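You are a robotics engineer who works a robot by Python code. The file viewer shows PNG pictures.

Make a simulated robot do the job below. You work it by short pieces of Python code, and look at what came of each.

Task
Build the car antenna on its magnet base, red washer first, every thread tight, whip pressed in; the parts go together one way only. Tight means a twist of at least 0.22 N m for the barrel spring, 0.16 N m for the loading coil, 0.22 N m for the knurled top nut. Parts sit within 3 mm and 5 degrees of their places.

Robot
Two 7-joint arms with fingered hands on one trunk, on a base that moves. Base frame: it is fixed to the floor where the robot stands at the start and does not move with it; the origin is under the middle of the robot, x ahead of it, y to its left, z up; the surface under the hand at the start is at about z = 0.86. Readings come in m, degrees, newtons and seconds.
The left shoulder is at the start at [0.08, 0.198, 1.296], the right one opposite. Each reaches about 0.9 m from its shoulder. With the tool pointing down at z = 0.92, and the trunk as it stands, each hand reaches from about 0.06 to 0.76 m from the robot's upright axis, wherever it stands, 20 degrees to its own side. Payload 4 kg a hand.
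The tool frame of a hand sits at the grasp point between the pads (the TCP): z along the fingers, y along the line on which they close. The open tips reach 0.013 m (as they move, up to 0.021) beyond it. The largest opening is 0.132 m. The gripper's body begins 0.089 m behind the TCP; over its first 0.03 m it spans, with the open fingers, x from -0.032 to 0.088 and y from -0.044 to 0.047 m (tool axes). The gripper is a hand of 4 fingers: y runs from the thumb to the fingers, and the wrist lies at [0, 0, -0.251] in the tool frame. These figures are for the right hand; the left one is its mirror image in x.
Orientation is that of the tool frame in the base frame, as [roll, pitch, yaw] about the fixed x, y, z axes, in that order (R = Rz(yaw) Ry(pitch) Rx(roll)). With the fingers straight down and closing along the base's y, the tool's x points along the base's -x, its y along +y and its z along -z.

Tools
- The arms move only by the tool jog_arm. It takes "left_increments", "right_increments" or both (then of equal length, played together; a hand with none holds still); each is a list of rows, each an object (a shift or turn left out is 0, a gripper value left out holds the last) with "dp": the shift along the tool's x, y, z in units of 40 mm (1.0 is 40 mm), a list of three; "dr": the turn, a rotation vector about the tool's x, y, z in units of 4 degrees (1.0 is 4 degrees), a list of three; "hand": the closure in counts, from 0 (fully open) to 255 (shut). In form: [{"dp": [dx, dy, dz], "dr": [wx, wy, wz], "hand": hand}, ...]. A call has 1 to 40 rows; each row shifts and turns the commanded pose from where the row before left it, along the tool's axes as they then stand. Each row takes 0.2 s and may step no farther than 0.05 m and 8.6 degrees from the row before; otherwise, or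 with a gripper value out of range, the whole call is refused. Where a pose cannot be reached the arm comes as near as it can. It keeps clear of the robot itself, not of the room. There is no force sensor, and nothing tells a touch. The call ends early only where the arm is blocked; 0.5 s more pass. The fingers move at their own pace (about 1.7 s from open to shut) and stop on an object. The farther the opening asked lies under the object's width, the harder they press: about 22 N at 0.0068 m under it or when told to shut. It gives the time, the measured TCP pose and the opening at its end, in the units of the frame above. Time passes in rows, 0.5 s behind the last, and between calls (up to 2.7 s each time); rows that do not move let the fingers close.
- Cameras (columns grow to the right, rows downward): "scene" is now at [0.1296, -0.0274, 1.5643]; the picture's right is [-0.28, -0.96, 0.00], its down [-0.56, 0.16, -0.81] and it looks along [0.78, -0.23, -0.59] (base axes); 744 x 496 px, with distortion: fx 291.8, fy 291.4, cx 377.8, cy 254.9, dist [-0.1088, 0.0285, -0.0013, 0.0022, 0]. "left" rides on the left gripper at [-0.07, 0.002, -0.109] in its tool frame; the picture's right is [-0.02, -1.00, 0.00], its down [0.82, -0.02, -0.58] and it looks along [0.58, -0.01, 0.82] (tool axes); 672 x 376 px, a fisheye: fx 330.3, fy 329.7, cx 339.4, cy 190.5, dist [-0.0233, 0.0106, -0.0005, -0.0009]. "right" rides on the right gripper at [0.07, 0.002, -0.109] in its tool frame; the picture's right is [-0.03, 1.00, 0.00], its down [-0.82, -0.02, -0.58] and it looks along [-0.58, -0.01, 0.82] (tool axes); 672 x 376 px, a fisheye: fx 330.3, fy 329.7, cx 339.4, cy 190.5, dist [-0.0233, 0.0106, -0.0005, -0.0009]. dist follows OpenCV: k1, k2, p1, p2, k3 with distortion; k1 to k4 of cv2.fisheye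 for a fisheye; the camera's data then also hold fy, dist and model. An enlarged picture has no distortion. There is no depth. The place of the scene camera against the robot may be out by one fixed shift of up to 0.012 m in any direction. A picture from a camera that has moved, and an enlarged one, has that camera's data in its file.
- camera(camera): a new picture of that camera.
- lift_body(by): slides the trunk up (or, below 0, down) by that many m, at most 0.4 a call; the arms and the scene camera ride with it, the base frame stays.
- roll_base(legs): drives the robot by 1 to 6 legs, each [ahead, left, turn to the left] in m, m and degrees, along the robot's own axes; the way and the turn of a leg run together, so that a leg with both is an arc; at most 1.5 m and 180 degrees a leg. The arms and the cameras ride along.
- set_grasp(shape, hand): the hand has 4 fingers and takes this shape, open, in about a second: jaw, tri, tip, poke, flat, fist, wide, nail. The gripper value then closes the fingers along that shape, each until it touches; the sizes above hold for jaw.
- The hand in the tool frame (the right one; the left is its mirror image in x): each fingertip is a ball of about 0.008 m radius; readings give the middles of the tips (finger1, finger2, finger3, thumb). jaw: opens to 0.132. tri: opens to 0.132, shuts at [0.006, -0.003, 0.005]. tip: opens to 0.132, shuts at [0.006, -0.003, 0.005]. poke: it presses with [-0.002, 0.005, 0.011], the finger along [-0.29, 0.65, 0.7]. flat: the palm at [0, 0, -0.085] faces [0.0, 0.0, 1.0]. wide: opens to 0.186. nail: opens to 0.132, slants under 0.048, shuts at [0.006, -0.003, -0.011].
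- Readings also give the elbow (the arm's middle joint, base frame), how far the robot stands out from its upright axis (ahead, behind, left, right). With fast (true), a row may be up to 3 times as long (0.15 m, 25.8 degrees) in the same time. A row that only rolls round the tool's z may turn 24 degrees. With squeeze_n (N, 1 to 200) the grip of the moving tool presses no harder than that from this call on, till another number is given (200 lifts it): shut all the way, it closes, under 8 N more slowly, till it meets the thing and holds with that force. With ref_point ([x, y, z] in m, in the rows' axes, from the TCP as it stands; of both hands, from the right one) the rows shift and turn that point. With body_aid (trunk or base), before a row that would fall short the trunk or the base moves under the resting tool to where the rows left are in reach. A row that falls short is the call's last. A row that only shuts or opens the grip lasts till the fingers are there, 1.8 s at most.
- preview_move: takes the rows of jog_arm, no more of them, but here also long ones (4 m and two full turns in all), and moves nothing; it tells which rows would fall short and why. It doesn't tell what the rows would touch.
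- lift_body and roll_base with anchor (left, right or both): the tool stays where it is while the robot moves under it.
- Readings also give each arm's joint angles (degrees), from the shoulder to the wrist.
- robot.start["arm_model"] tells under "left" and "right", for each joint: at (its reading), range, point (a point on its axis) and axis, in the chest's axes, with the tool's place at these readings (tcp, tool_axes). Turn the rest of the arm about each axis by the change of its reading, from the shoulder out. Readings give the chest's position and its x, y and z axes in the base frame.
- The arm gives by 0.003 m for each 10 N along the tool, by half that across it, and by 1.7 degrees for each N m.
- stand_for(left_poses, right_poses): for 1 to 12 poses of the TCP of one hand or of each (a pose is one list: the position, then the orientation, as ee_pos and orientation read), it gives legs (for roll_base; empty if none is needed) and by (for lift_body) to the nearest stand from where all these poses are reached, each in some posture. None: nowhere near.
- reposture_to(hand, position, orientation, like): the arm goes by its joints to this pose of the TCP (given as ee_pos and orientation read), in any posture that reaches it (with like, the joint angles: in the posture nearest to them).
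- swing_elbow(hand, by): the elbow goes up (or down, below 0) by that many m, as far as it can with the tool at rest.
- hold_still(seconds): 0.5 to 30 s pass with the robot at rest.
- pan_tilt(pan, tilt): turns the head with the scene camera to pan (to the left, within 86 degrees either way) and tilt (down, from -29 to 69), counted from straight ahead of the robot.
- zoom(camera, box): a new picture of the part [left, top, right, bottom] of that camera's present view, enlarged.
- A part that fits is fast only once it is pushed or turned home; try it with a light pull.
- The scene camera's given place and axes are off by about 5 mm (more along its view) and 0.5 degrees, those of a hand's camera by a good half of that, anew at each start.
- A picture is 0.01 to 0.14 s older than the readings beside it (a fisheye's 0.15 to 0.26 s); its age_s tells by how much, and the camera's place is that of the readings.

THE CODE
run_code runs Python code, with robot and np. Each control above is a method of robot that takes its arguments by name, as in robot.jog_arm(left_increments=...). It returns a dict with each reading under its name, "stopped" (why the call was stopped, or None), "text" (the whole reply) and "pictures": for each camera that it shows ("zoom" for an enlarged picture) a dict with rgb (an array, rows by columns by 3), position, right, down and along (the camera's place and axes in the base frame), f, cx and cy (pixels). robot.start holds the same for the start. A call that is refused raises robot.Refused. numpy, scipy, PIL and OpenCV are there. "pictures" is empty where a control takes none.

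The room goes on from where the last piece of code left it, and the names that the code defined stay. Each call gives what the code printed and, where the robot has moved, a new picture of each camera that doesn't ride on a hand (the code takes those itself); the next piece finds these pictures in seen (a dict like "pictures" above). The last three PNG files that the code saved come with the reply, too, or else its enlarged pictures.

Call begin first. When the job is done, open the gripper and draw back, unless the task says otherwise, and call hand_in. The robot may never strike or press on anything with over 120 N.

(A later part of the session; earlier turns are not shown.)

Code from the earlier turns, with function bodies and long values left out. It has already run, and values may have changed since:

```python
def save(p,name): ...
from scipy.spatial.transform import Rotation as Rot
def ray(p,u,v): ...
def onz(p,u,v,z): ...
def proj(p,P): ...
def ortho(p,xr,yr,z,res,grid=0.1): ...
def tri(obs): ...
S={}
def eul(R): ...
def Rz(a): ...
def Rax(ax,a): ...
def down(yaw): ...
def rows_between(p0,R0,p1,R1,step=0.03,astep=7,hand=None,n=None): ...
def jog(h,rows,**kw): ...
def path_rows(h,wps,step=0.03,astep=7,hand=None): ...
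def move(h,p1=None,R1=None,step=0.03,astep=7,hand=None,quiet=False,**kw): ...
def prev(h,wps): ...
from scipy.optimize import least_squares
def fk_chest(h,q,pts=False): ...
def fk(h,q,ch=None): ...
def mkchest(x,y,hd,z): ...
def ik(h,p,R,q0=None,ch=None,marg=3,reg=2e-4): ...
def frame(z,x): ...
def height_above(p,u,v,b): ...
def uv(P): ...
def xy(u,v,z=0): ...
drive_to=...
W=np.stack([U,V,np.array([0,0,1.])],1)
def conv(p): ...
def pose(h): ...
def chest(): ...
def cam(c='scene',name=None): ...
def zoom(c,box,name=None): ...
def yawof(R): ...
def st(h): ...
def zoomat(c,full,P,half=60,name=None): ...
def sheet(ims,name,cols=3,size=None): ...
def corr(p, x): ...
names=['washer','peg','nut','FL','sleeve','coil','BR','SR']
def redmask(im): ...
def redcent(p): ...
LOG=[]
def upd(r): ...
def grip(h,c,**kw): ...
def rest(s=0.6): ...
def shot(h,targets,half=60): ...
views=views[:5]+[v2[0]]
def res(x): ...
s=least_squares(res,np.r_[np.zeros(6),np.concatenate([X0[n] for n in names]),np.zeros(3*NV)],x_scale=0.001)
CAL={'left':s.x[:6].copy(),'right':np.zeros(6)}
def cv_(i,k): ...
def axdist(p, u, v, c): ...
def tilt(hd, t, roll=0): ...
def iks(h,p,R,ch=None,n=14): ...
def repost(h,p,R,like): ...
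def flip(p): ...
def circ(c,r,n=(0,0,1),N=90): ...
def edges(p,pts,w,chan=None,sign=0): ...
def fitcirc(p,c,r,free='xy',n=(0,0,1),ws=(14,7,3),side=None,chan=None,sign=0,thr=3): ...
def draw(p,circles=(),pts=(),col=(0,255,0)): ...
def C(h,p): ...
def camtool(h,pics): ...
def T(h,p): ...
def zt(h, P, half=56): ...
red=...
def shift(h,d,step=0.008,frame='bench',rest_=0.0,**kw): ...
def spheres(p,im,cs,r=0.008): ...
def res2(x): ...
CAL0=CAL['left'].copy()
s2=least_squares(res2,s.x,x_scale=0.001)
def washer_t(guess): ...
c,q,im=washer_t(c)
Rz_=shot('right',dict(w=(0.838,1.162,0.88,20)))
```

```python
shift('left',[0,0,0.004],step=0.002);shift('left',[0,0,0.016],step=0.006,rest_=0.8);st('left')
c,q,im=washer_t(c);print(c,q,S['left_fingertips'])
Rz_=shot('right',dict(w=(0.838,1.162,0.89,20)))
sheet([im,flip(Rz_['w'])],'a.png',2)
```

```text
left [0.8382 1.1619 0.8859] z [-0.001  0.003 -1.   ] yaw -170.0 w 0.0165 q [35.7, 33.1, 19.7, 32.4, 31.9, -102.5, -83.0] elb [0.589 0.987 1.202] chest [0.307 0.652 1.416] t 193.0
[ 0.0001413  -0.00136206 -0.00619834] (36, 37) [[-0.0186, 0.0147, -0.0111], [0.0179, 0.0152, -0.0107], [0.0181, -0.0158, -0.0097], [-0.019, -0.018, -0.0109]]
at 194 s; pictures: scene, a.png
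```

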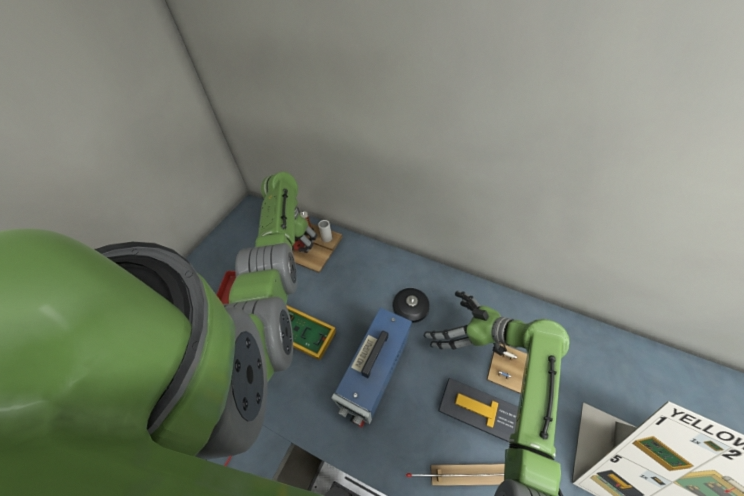

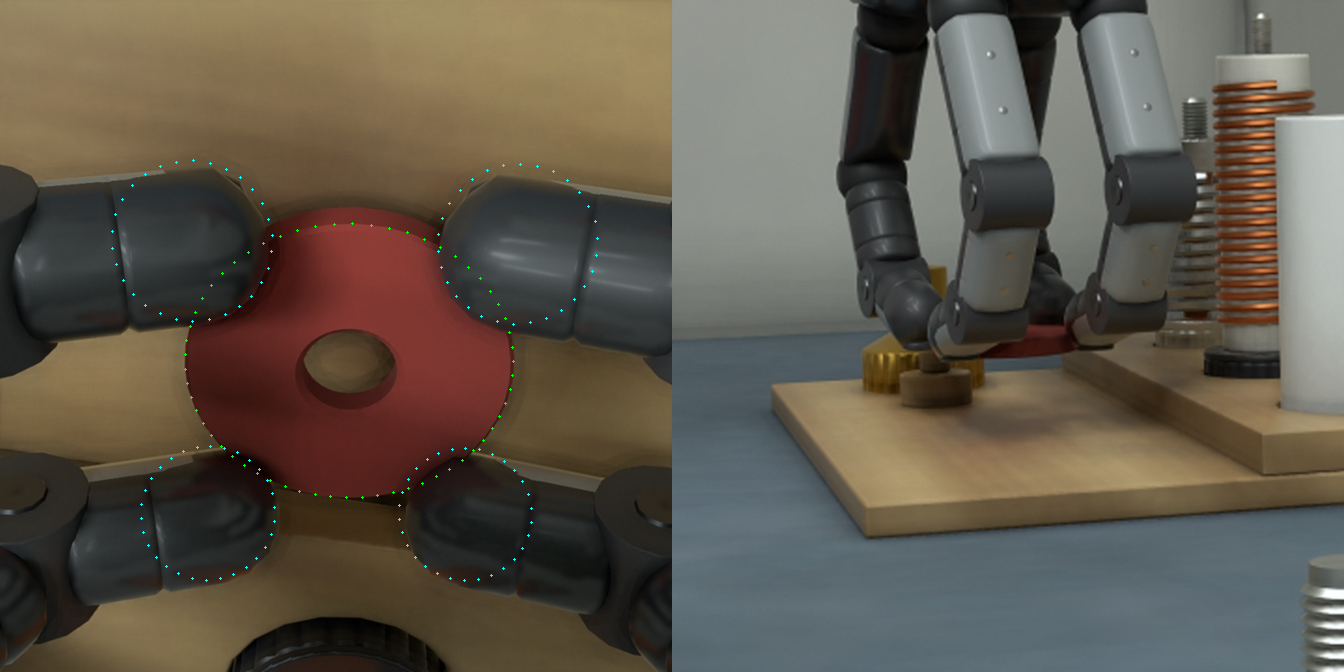

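```python
WC=c.copy()
STUD=np.array([0.8028,0.7525,0.9122])
R_=down(-15);Pt=STUD+np.array([0,0,0.05])-R_@np.array([WC[0],WC[1],0])
wps=[((0.832,1.16,0.93),down(-170)),((0.82,1.14,1.02),down(-170)),((0.80,0.96,1.03),down(-90)),((0.803,0.77,1.02),R_),(Pt,R_)]
r=prev('left',wps)
if 'every row' in r['text']:
    jog('left',path_rows('left',wps,0.02,7)); rest(0.8); st('left')
    c,q,im=washer_t(WC);print(c,q)
    tp,tR=pose('left');nt=tR.T@np.array([0,0,1.]);g=tR.T@(STUD-tp)
    z=zt('left',g,56);p=T('left',z)
    t,rt,q=fitcirc(p,g,0.0039,'xy',n=nt,ws=(25,8,3));print('stud in tool',t,q)
    Rz_=shot('right',dict(w=(0.803,0.7525,0.93,56)))
    sheet([im,draw(p,[(t,rt,nt)]),flip(Rz_['w'])],'a.png',2)
```

```text
every row is in reach
left fingertips at the last pose, as now bent (base frame): [[1.118, 0.1, 0.974], [1.096, 0.129, 0.974], [1.071, 0.11, 0.973], [1.091, 0.08, 0.974]]
left [0.7997 0.7526 0.9627] z [ 0.003 -0.001 -1.   ] yaw -15.1 w 0.0161 q [-12.2, -18.0, 81.2, 36.4, 42.8, -123.2, 130.5] elb [0.499 0.823 1.199] chest [0.306 0.651 1.404] t 202.5
[-0.00011532 -0.00136093 -0.0062981 ] (36, 36)
stud in tool [-0.00349784  0.00069624  0.05051019] (70, 90)
at 203 s; pictures: scene, a.png
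```

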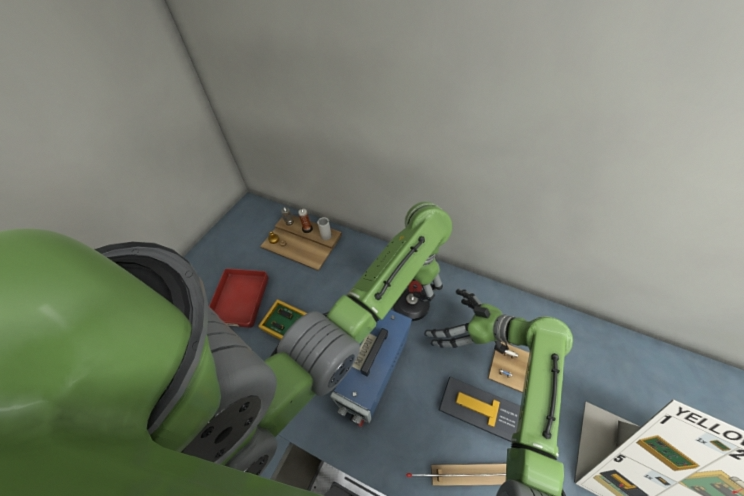

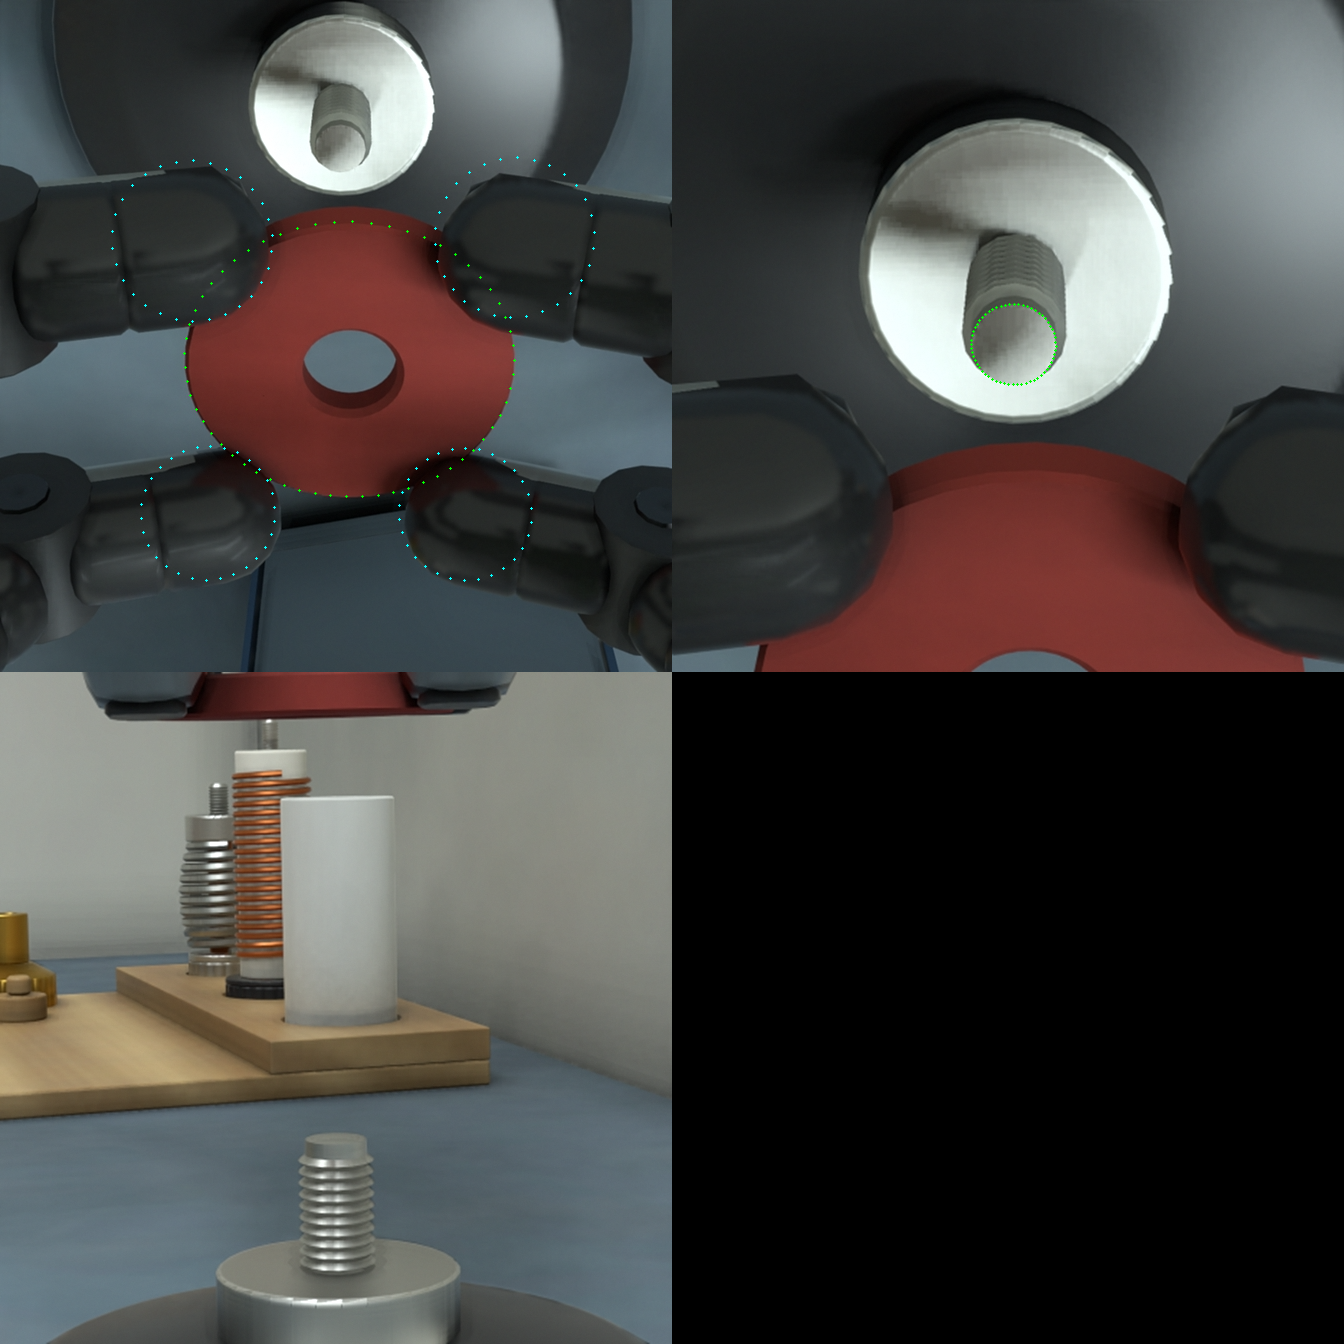

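```python
shift('left',[t[0]-c[0],t[1]-c[1],0.049],frame='tool',step=0.008,rest_=0.8);st('left')
z=zt('left',(0,-0.001,-0.003),56);p=T('left',z);nt=pose('left')[1].T@np.array([0,0,1.])
Rz_=shot('right',dict(w=(0.803,0.7525,0.912,56)))
sheet([draw(p,[((c[0],c[1],0.0015),0.0039,nt)]),flip(Rz_['w'])],'a.png',2)
```

```text
left [0.8028 0.7542 0.9161] z [ 0.003 -0.001 -1.   ] yaw -15.1 w 0.0161 q [-11.7, -14.9, 72.6, 35.4, 37.3, -113.4, 124.5] elb [0.502 0.823 1.188] chest [0.307 0.649 1.41 ] t 206.0
at 207 s; pictures: scene, a.png
```

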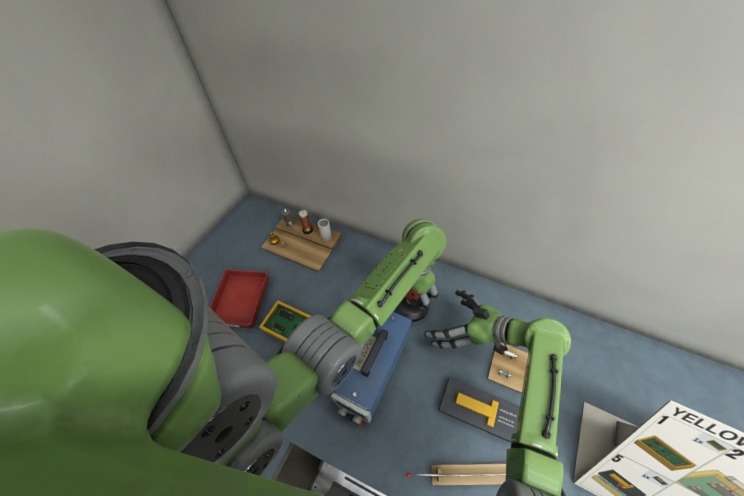

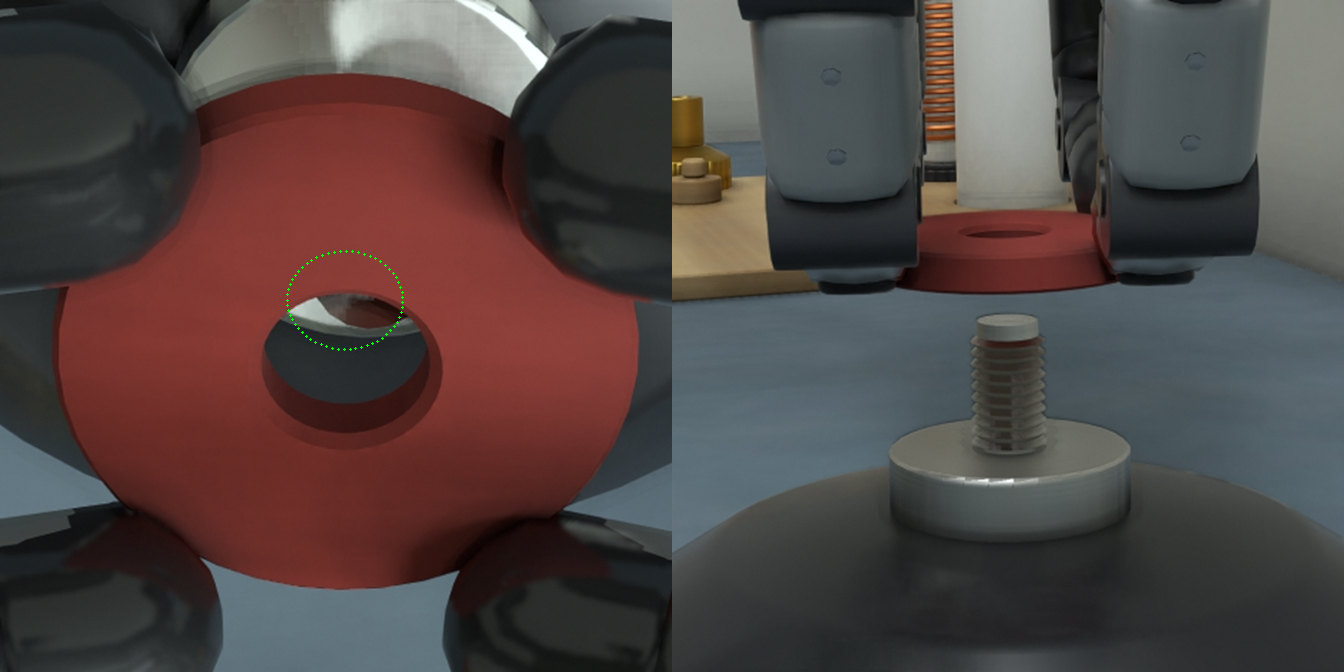

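```python
def wlook():
    z=zt('left',(0,-0.001,-0.003),56);p=T('left',z);nt=pose('left')[1].T@np.array([0,0,1.])
    Rz_=shot('right',dict(w=(0.803,0.7525,0.912,56)))
    zz=(pose('left')[0][2]-0.9122)
    sheet([draw(p,[((c[0],c[1],zz),0.0039,nt)]),flip(Rz_['w'])],'a.png',2)
shift('left',[-0.0002,-0.0015,0.0045],frame='tool',step=0.008,rest_=0.8);st('left');wlook()
```

```text
left [0.8045 0.7531 0.9092] z [ 0.003 -0.001 -1.   ] yaw -15.1 w 0.0161 q [-11.8, -14.5, 71.7, 35.3, 36.8, -112.4, 124.1] elb [0.503 0.821 1.184] chest [0.307 0.649 1.41 ] t 208.1
at 209 s; pictures: scene, a.png
```

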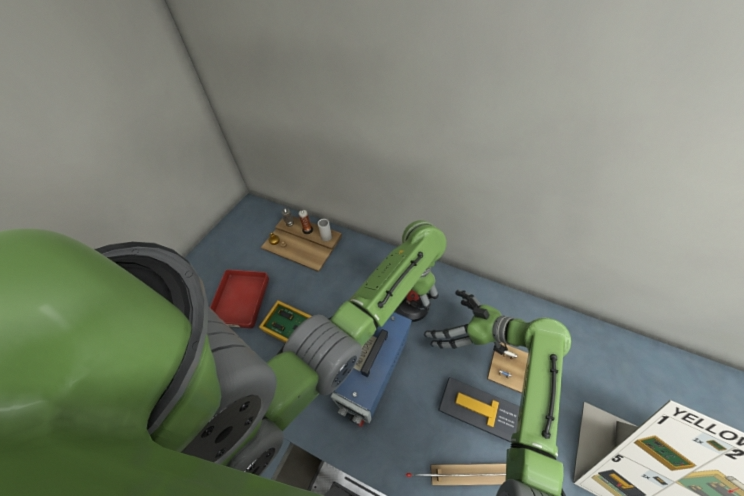

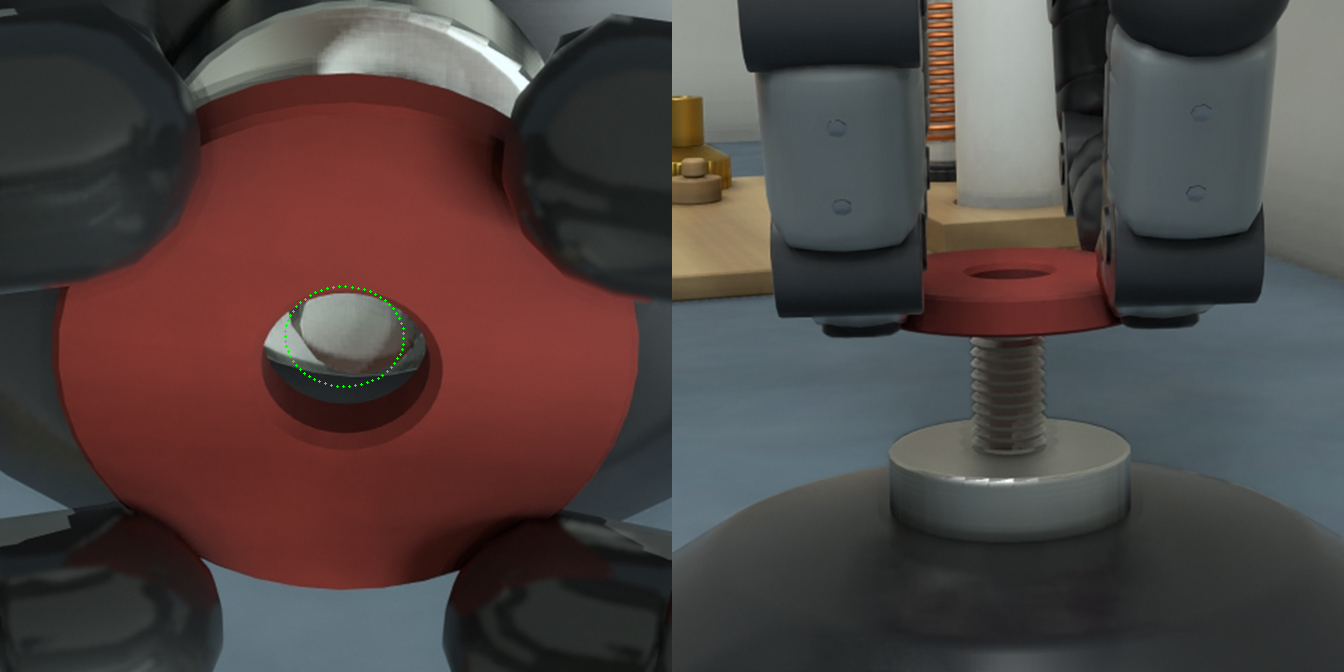

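```python
shift('left',[0.0002,-0.0007,0.001],frame='tool');shift('left',[0,0,0.005],frame='tool',step=0.002,rest_=0.8);st('left');wlook()
```

```text
left [0.8036 0.7531 0.9037] z [ 0.003 -0.001 -1.   ] yaw -15.1 w 0.0161 q [-11.9, -13.9, 70.5, 34.9, 36.2, -111.2, 123.7] elb [0.506 0.818 1.182] chest [0.306 0.65  1.409] t 210.9
at 212 s; pictures: scene, a.png
```

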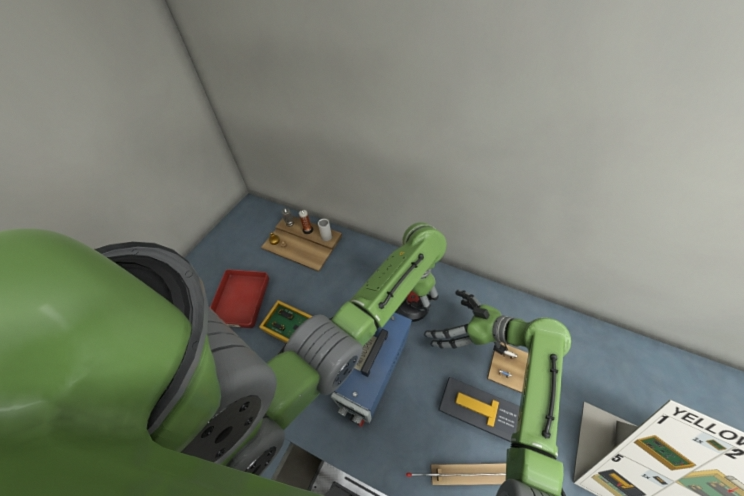

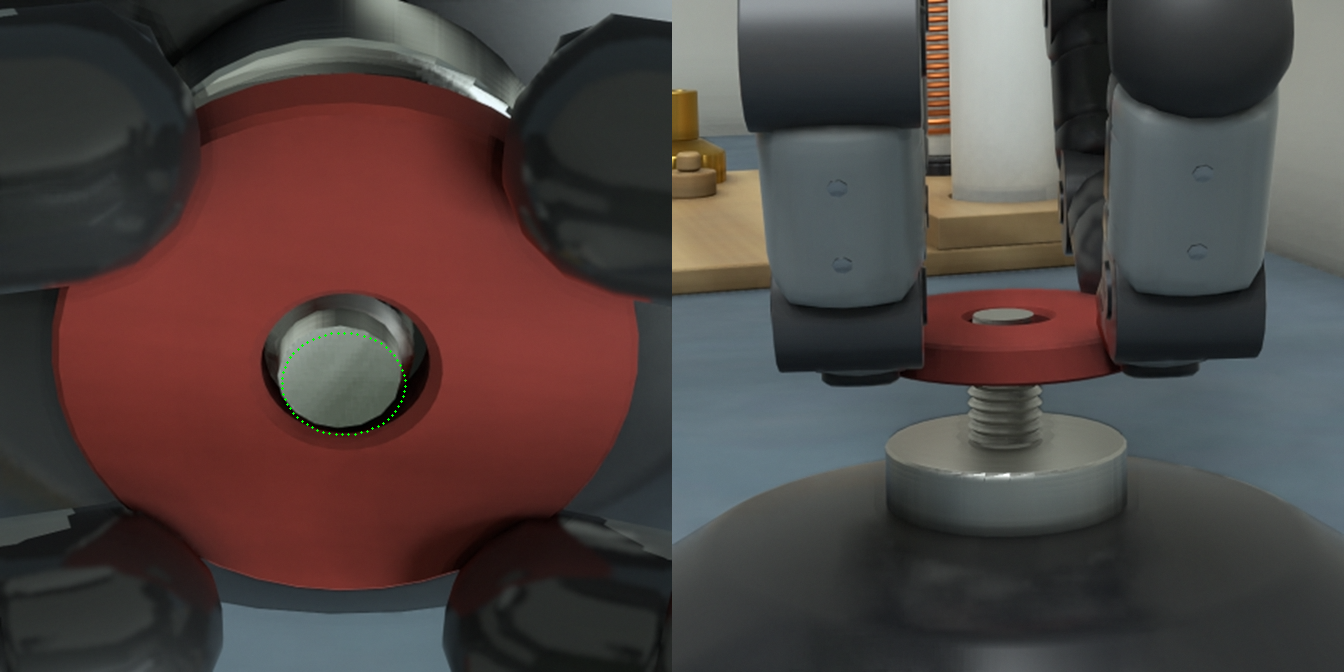

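```python
shift('left',[0.0004,0.0002,0.0105],frame='tool',step=0.002,rest_=0.8);st('left');wlook()
```

```text
left [0.8045 0.7523 0.892 ] z [ 0.003 -0.001 -1.   ] yaw -15.1 w 0.0161 q [-11.9, -13.5, 68.8, 34.8, 35.1, -109.1, 122.6] elb [0.503 0.82  1.179] chest [0.308 0.65  1.41 ] t 214.0
at 215 s; pictures: scene, a.png
```

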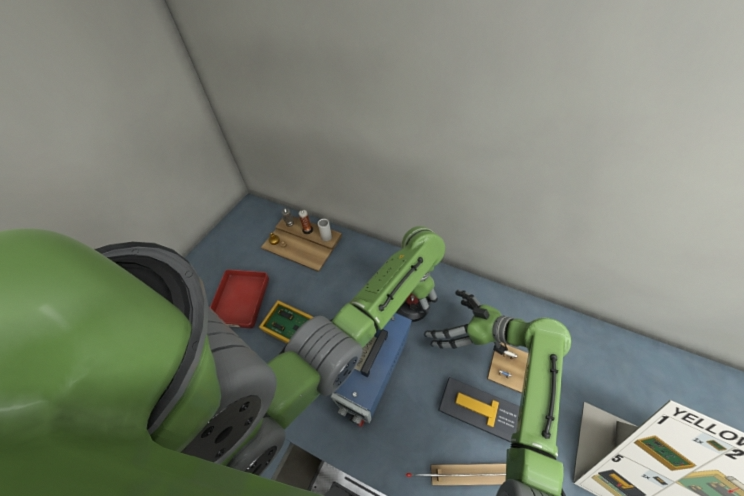

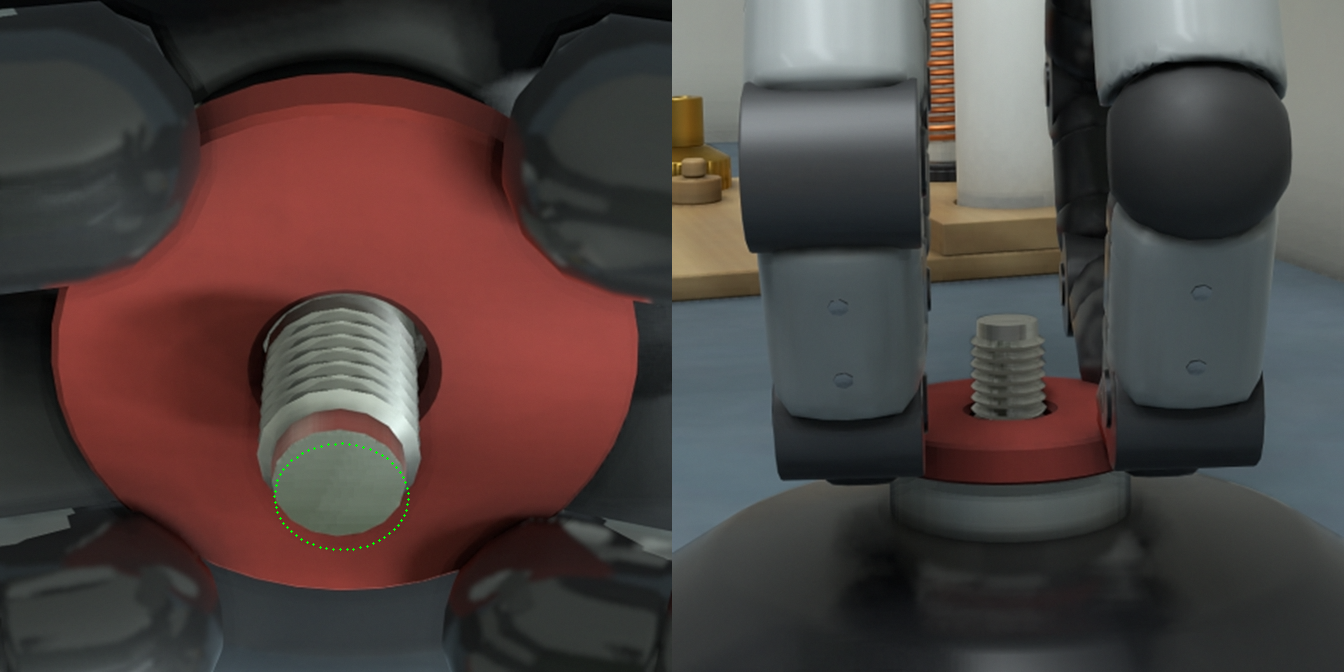

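```python
grip('left',190);rest(0.6)
shift('left',[0,0,0.03],step=0.008);shift('left',[0,0,0.04],step=0.02,rest_=0.8);st('left')
Rz_=shot('right',dict(w=(0.803,0.7525,0.90,56)));Lz=shot('left',dict(w=(0.803,0.7525,0.90,56)))
sheet([Lz['w'],flip(Rz_['w'])],'a.png',2)
```

```text
left [0.8028 0.7524 0.9614] z [ 0.003 -0.001 -1.   ] yaw -15.1 w 0.0311 q [-12.0, -17.2, 80.5, 34.0, 40.7, -119.6, 128.3] elb [0.501 0.825 1.211] chest [0.306 0.65  1.416] t 219.7
at 221 s; pictures: scene, a.png
```

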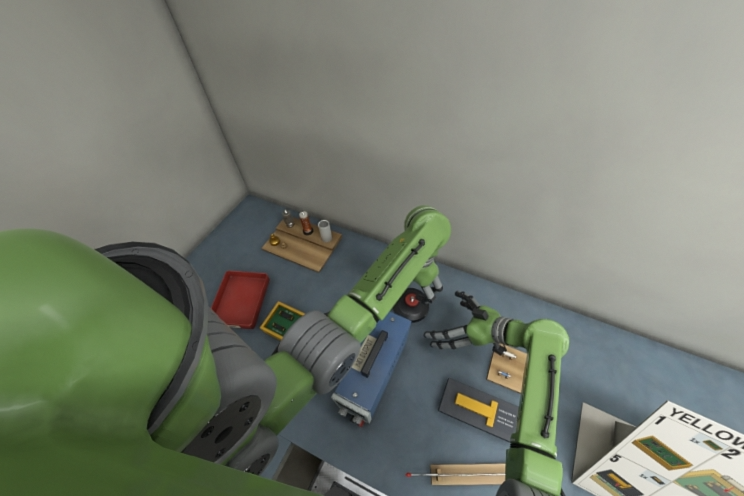

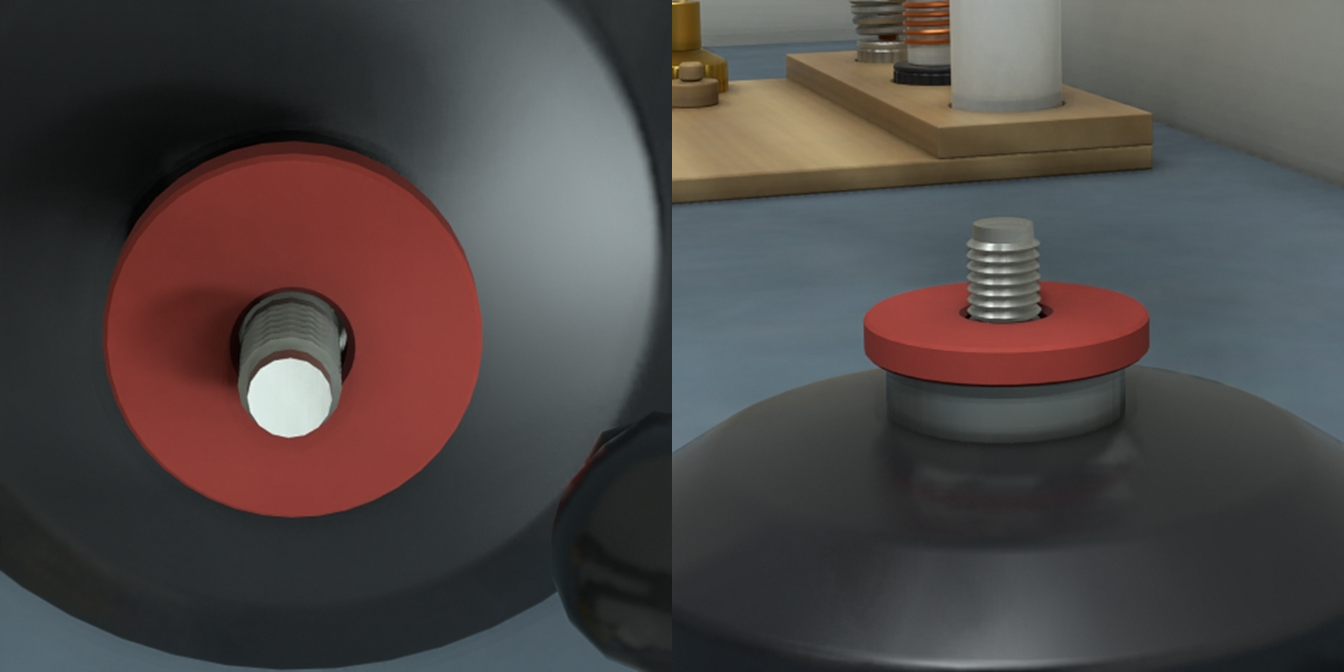

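```python
shift('left',[0.01,0,0.02],step=0.02)
upd(robot.set_grasp(shape='jaw',hand='left'));grip('left',185,squeeze_n=200)
move('left',(0.812,0.755,0.96),down(-105),astep=8)
R3=shot('right',dict(hand=(0.812,0.755,1.0,110)));st('left');print(S['left_fingertips'],S['stands out'])
tp,tR=pose('left')
sheet([flip(R3['hand'])],'a.png')
for px in [(20,397),(330,403),(650,409)]: print('wall',onz(C('left',views[1]['b']),*px,0.8605).round(4))
for px in [(20,234),(640,262)]: print('wall',onz(C('left',views[5]['spring']),*px,0.8605).round(4))
for L in LOG[::6]:
    x,y,h=L['robot x, y, heading'];d=Rz(-h)@(np.array(L['left_ee_pos'])-[x,y,0]);d2=Rz(-h)@(np.array(L['right_ee_pos'])-[x,y,0])
    R_=W.T@Rot.from_euler('xyz',L['left_orientation'],degrees=True).as_matrix()
    print(L['time_s'],L['left_shape'],L['left_width'],'yaw %.0f'%yawof(R_),'beyond tcp %.3f'%(L['stands out'][0]-d[0]),'right %.3f'%(L['stands out'][0]-d2[0]),L['left_joint angles'][0])
```

```text
left [0.8141 0.7538 0.9592] z [ 0. -0. -1.] yaw -105.1 w 0.0368 q [-11.5, -11.2, 68.6, 43.9, 44.7, -126.3, 41.7] elb [0.514 0.82  1.19 ] chest [0.307 0.65  1.413] t 228.1
left [0.814  0.7537 0.9591] z [ 0. -0. -1.] yaw -105.0 w 0.0368 q [-11.5, -11.2, 68.6, 43.8, 44.7, -126.3, 41.8] elb [0.514 0.82  1.19 ] chest [0.307 0.65  1.413] t 228.9
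[[-0.0179, 0.0252, 0.0053], [0.0171, 0.0263, 0.0054], [0.0179, -0.0262, 0.0052], [-0.0189, -0.0253, 0.0045]] [0.576, 0.275, 0.278, 0.275]
wall [0.9877 0.9967 0.8605]
wall [0.987  1.1244 0.8605]
wall [0.9862 1.2574 0.8605]
wall [0.9836 1.2065 0.8605]
wall [0.9922 1.3601 0.8605]
76.1 tri 0.1318 yaw -120 beyond tcp 0.088 right 0.117 35.9
80.8 tri 0.0439 yaw -120 beyond tcp 0.074 right 0.103 35.9
85.7 tri 0.0 yaw -120 beyond tcp 0.060 right 0.089 35.9
91.1 tip 0.0698 yaw -120 beyond tcp 0.079 right 0.108 35.9
96.5 tip 0.0161 yaw -120 beyond tcp 0.066 right 0.095 35.9
101.3 nail 0.1308 yaw -120 beyond tcp 0.088 right 0.117 35.9
107.7 nail 0.0289 yaw -120 beyond tcp 0.080 right 0.109 35.9
113.5 jaw 0.1313 yaw -120 beyond tcp 0.088 right 0.117 35.9
118.5 jaw 0.0436 yaw -120 beyond tcp 0.074 right 0.103 35.9
123.6 jaw 0.0 yaw -120 beyond tcp 0.059 right 0.088 35.9
135.5 jaw 0.1318 yaw -150 beyond tcp 0.118 right 0.086 41.3
148.5 jaw 0.1318 yaw -150 beyond tcp 0.113 right 0.087 34.7
163.3 nail 0.0496 yaw -15 beyond tcp 0.094 right 0.140 -11.3
170.7 nail 0.0326 yaw -105 beyond tcp 0.078 right 0.119 -11.6
182.1 nail 0.0322 yaw -170 beyond tcp 0.046 right 0.112 35.5
186.7 nail 0.0322 yaw -170 beyond tcp 0.046 right 0.110 35.7
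192.2 nail 0.0165 yaw -170 beyond tcp 0.047 right 0.113 35.7
205.2 nail 0.0161 yaw -15 beyond tcp 0.096 right 0.128 -11.7
209.3 nail 0.0161 yaw -15 beyond tcp 0.093 right 0.127 -11.9
214.8 nail 0.0161 yaw -15 beyond tcp 0.094 right 0.128 -11.9
220.5 nail 0.0311 yaw -15 beyond tcp 0.095 right 0.127 -12.0
228.9 jaw 0.0368 yaw -105 beyond tcp 0.068 right 0.111 -11.5
at 229 s; pictures: scene, a.png
```

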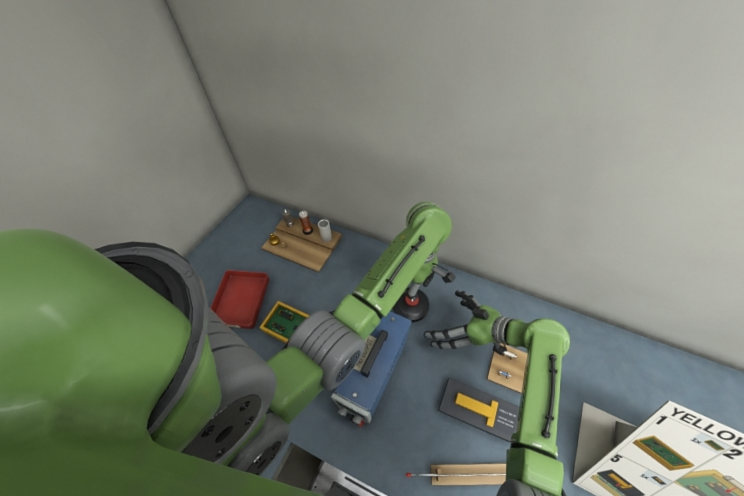

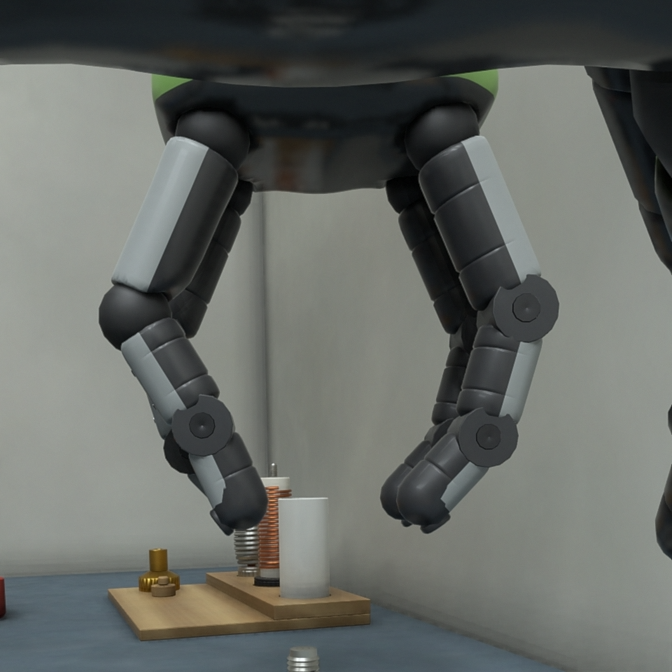

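```python
jog('left',path_rows('left',[((0.81,0.77,1.04),None),((0.79,0.98,1.05),down(-150)),((0.79,1.12,1.05),down(-180))],0.03,8));st('left')
drive_to(0.365,0.665,None,anchor='right');st('left');st('right')
prev('left',[((0.90,1.24,1.04),down(-180)),((0.9135,1.2517,1.0),down(-180)),((0.9135,1.2517,0.938),down(-180))])
print(ik('left',np.array((0.9135,1.2517,0.938)),down(-180)))
```

```text
left [0.788  1.1207 1.0521] z [ 0.002  0.002 -1.   ] yaw -179.8 w 0.0368 q [35.0, 6.7, 60.4, 45.7, 60.1, -148.0, -64.0] elb [0.545 0.952 1.22 ] chest [0.307 0.652 1.417] t 233.1
robot 0.6947 0.3027 -38.5 [0.364 0.664]
left [0.8468 1.1358 1.0508] z [ 0.002  0.002 -1.   ] yaw -179.8 w 0.0368 q [35.0, 6.6, 60.4, 45.8, 60.1, -148.0, -64.0] elb [0.601 0.966 1.218] chest [0.365 0.667 1.419] t 235.1
right [0.7678 0.6448 0.9422] z [ 0.197  0.718 -0.668] yaw 74.9 w 0.1318 q [0.1, -45.5, 65.9, 67.5, 75.4, -93.1, -144.2] elb [0.416 0.469 1.156] chest [0.365 0.667 1.419] t 235.1
every row is in reach
left fingertips at the last pose, as now bent (base frame): [[1.459, 0.42, 0.934], [1.488, 0.398, 0.934], [1.52, 0.439, 0.934], [1.49, 0.462, 0.934]]
(array([  40.41954901,   69.19572077,  -12.10408682,   18.85556217,
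         26.48807715,  -89.98842877, -103.09300446]), np.float64(0.0014225286457091118), np.float64(0.477241869025931))
at 235 s; pictures: scene
```

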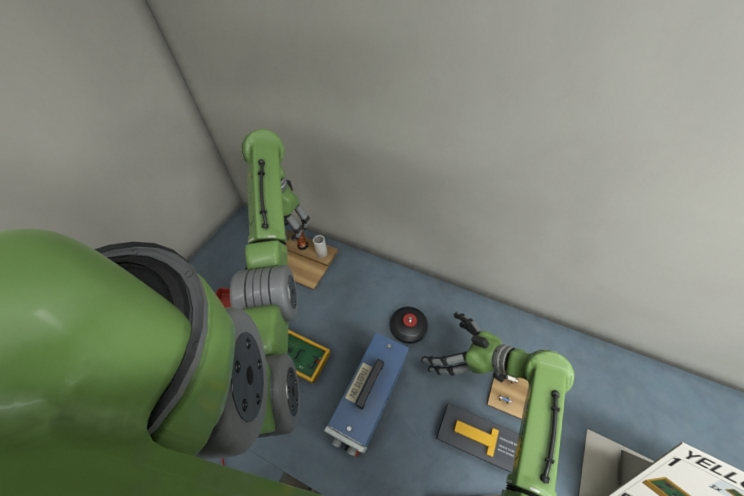

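```python
upd(robot.lift_body(by=-0.07,anchor='both'));st('left');st('right')
wps=[((0.88,1.24,1.04),down(-180)),((0.9125,1.2517,0.995),down(-180))]
r=prev('left',wps)
jog('left',path_rows('left',wps,0.02,8));rest(0.8);st('left');print(S['stands out'])
def meas(h,Pw,r,free='xy',half=56,**kw):
    tp,tR=pose(h);nt=tR.T@np.array([0,0,1.]);g=tR.T@(np.array(Pw)-tp)
    z=zt(h,g,half);p=T(h,z)
    c,rr,q=fitcirc(p,g,r,free,n=nt,**kw)
    return c,rr,q,draw(p,[(c,rr,nt)]),p
c,rr,q,im,p=meas('left',(0.9135,1.2517,0.938),0.0133,'xyr',ws=(30,12,4),side=(-1,0.3));print(c,rr,q)
sheet([im,cam('left')],'a.png',2)
```

```text
left [0.8495 1.1362 1.0546] z [ 0.002  0.002 -1.   ] yaw -179.8 w 0.0368 q [35.0, 7.4, 63.9, 43.9, 65.0, -153.8, -59.0] elb [0.606 0.973 1.206] chest [0.366 0.666 1.394] t 237.6
right [0.7686 0.6449 0.9419] z [ 0.196  0.718 -0.668] yaw 74.9 w 0.1318 q [0.1, -45.4, 64.8, 73.7, 76.7, -97.7, -138.5] elb [0.412 0.468 1.13 ] chest [0.366 0.666 1.394] t 237.6
every row is in reach
left fingertips at the last pose, as now bent (base frame): [[1.457, 0.422, 0.988], [1.485, 0.4, 0.988], [1.517, 0.442, 0.988], [1.488, 0.464, 0.988]]
left [0.9119 1.2529 0.9913] z [ 0.002  0.002 -1.   ] yaw -179.8 w 0.0368 q [40.7, 50.4, 15.4, 29.4, 39.0, -116.8, -90.7] elb [0.675 1.052 1.256] chest [0.366 0.668 1.396] t 240.8
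[0.594, 0.275, 0.658, 0.275]
[0.00019011 0.0013599  0.05330049] 0.013420144043756993 (52, 54)
at 241 s; pictures: scene, a.png
```

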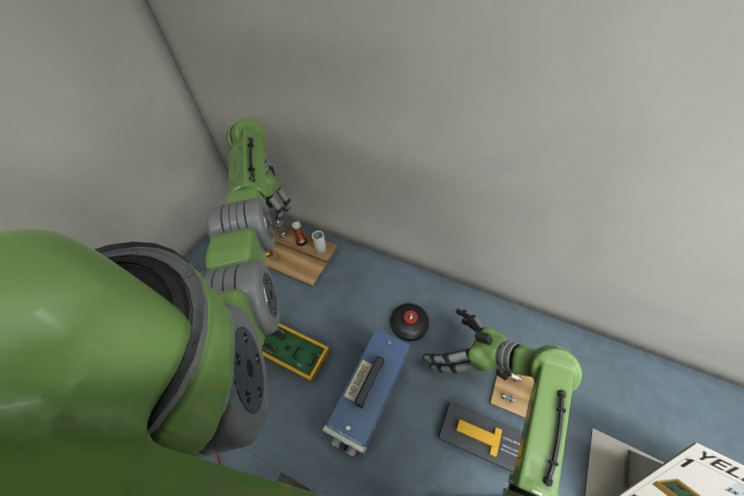

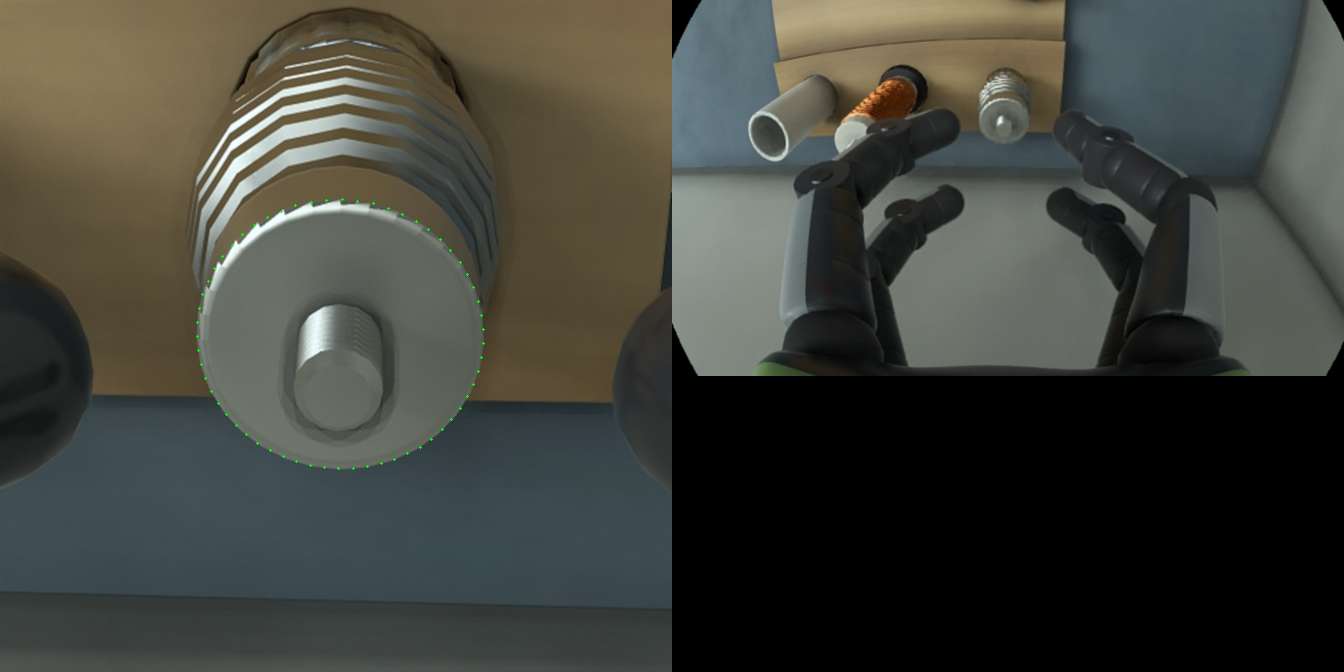

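```python
r=upd(robot.lift_body(by=-0.04,anchor='both'));print(r['text'][:200]);st('left')
grip('left',208);rest(0.5)
c,rr,q,im,p=meas('left',(0.9135,1.2517,0.938),0.0134,'xyz',ws=(30,12,4),side=(-1,0.3));print(c,rr,q)
shift('left',[c[0],c[1],c[2]-0.015],frame='tool',rest_=0.8);st('left')
c,rr,q,im,p=meas('left',(0.9135,1.2517,0.938),0.0134,'xyz',ws=(30,12,4),side=(-1,0.3));print(c,rr,q)
sheet([im,cam('left')],'a.png',2)
```

```text
time_s: 242.1
left_ee_pos: [1.4891, 0.4322, 0.9928]
left_orientation: [-179.9, -0.1, -37.6]
left_width: 0.0368
left_shape: jaw
left_fingertips: [[-0.0179, 0.0256, 0.0051], [0.0171, 0.0263, 0.0054], [0
left [0.9125 1.2536 0.9928] z [ 0.002  0.002 -1.   ] yaw -179.8 w 0.0368 q [40.7, 50.4, 17.7, 32.5, 43.9, -125.1, -85.9] elb [0.677 1.054 1.223] chest [0.366 0.668 1.36 ] t 242.1
[-0.00022143  0.00117839  0.05265328] 0.0134 (52, 54)
left [0.911  1.2513 0.9548] z [ 0.002  0.002 -1.   ] yaw -179.8 w 0.0242 q [40.6, 50.2, 13.8, 32.8, 40.4, -119.1, -89.3] elb [0.674 1.05  1.209] chest [0.367 0.667 1.356] t 245.9
[ 0.00095086 -0.00029495  0.01521332] 0.0134 (53, 53)
at 246 s; pictures: scene, a.png
```

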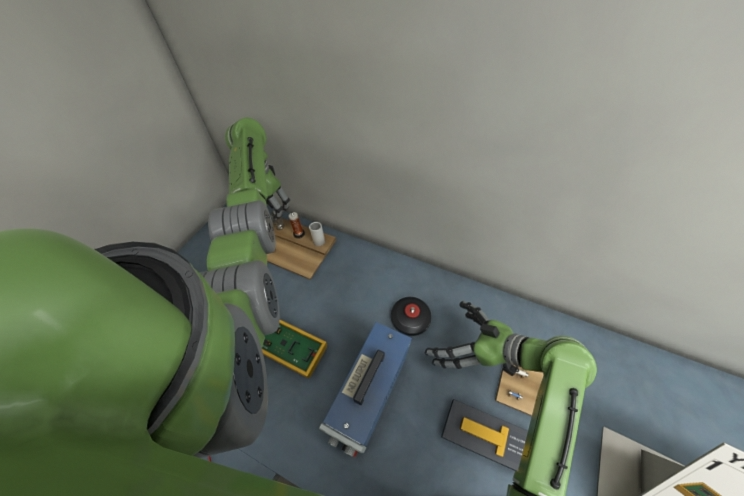

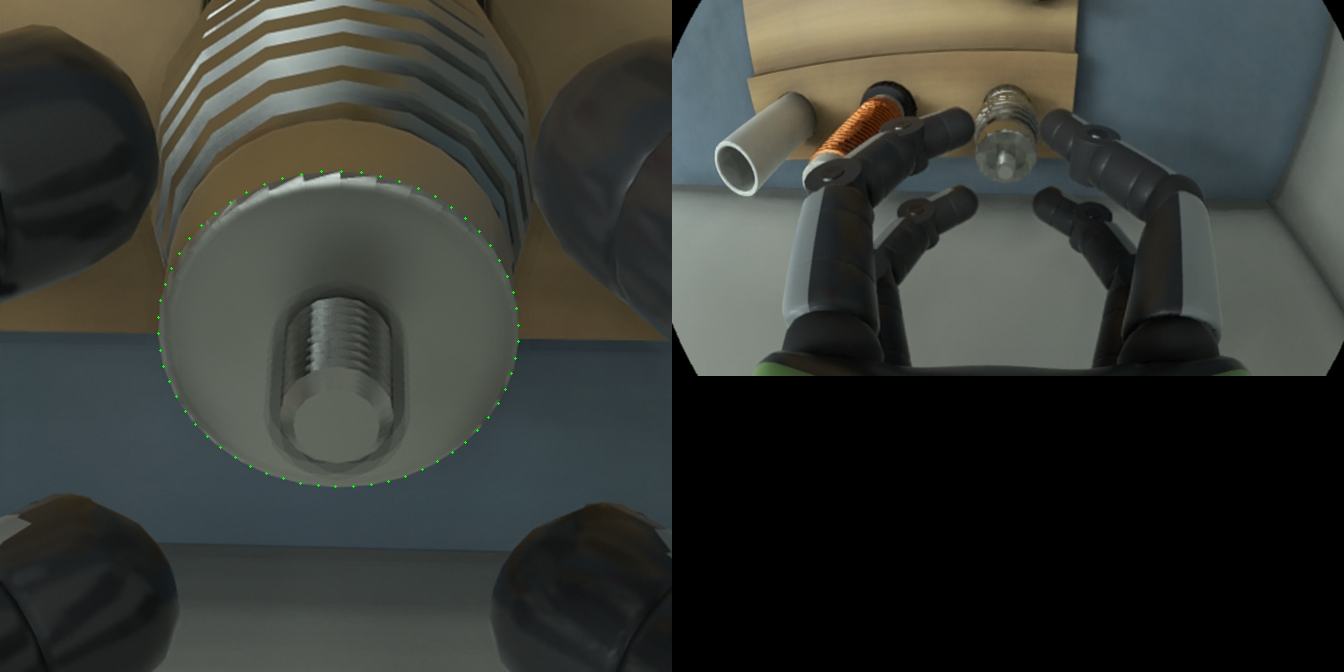

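```python
shift('left',[c[0],c[1],c[2]+0.0003],frame='tool',step=0.005,rest_=0.8);st('left')
def meas_t(h,g,r,free='xyz',half=56,n=None,**kw):
    nt=pose(h)[1].T@np.array([0,0,1.]) if n is None else n
    z=zt(h,g,half);p=T(h,z)
    c,rr,q=fitcirc(p,g,r,free,n=nt,**kw)
    return c,rr,q,draw(p,[(c,rr,nt)]),p
c,rr,q,im0,p=meas_t('left',(0,0,0),0.0134,half=75,ws=(25,10,4),side=(-1,0.3));print(c,q)
if np.hypot(c[0],c[1])<0.0018:
    grip('left',255,squeeze_n=10);rest(1.0);st('left');print(S['left_fingertips'])
c,rr,q,im,p=meas_t('left',c,0.0134,half=75,ws=(25,10,4),side=(-1,0.3));print(c,q)
sheet([im0,im],'a.png',2)
```

```text
left [0.9126 1.2515 0.9373] z [ 0.002  0.002 -1.   ] yaw -179.8 w 0.0242 q [40.6, 51.7, 10.7, 31.7, 38.1, -115.0, -91.6] elb [0.671 1.051 1.203] chest [0.367 0.667 1.356] t 248.7
[ 2.37408190e-03 -3.51299713e-05  2.23080129e-03] (49, 54)
[ 2.38415004e-03 -5.26919735e-05  2.20449634e-03] (49, 54)
at 249 s; pictures: scene, a.png
```

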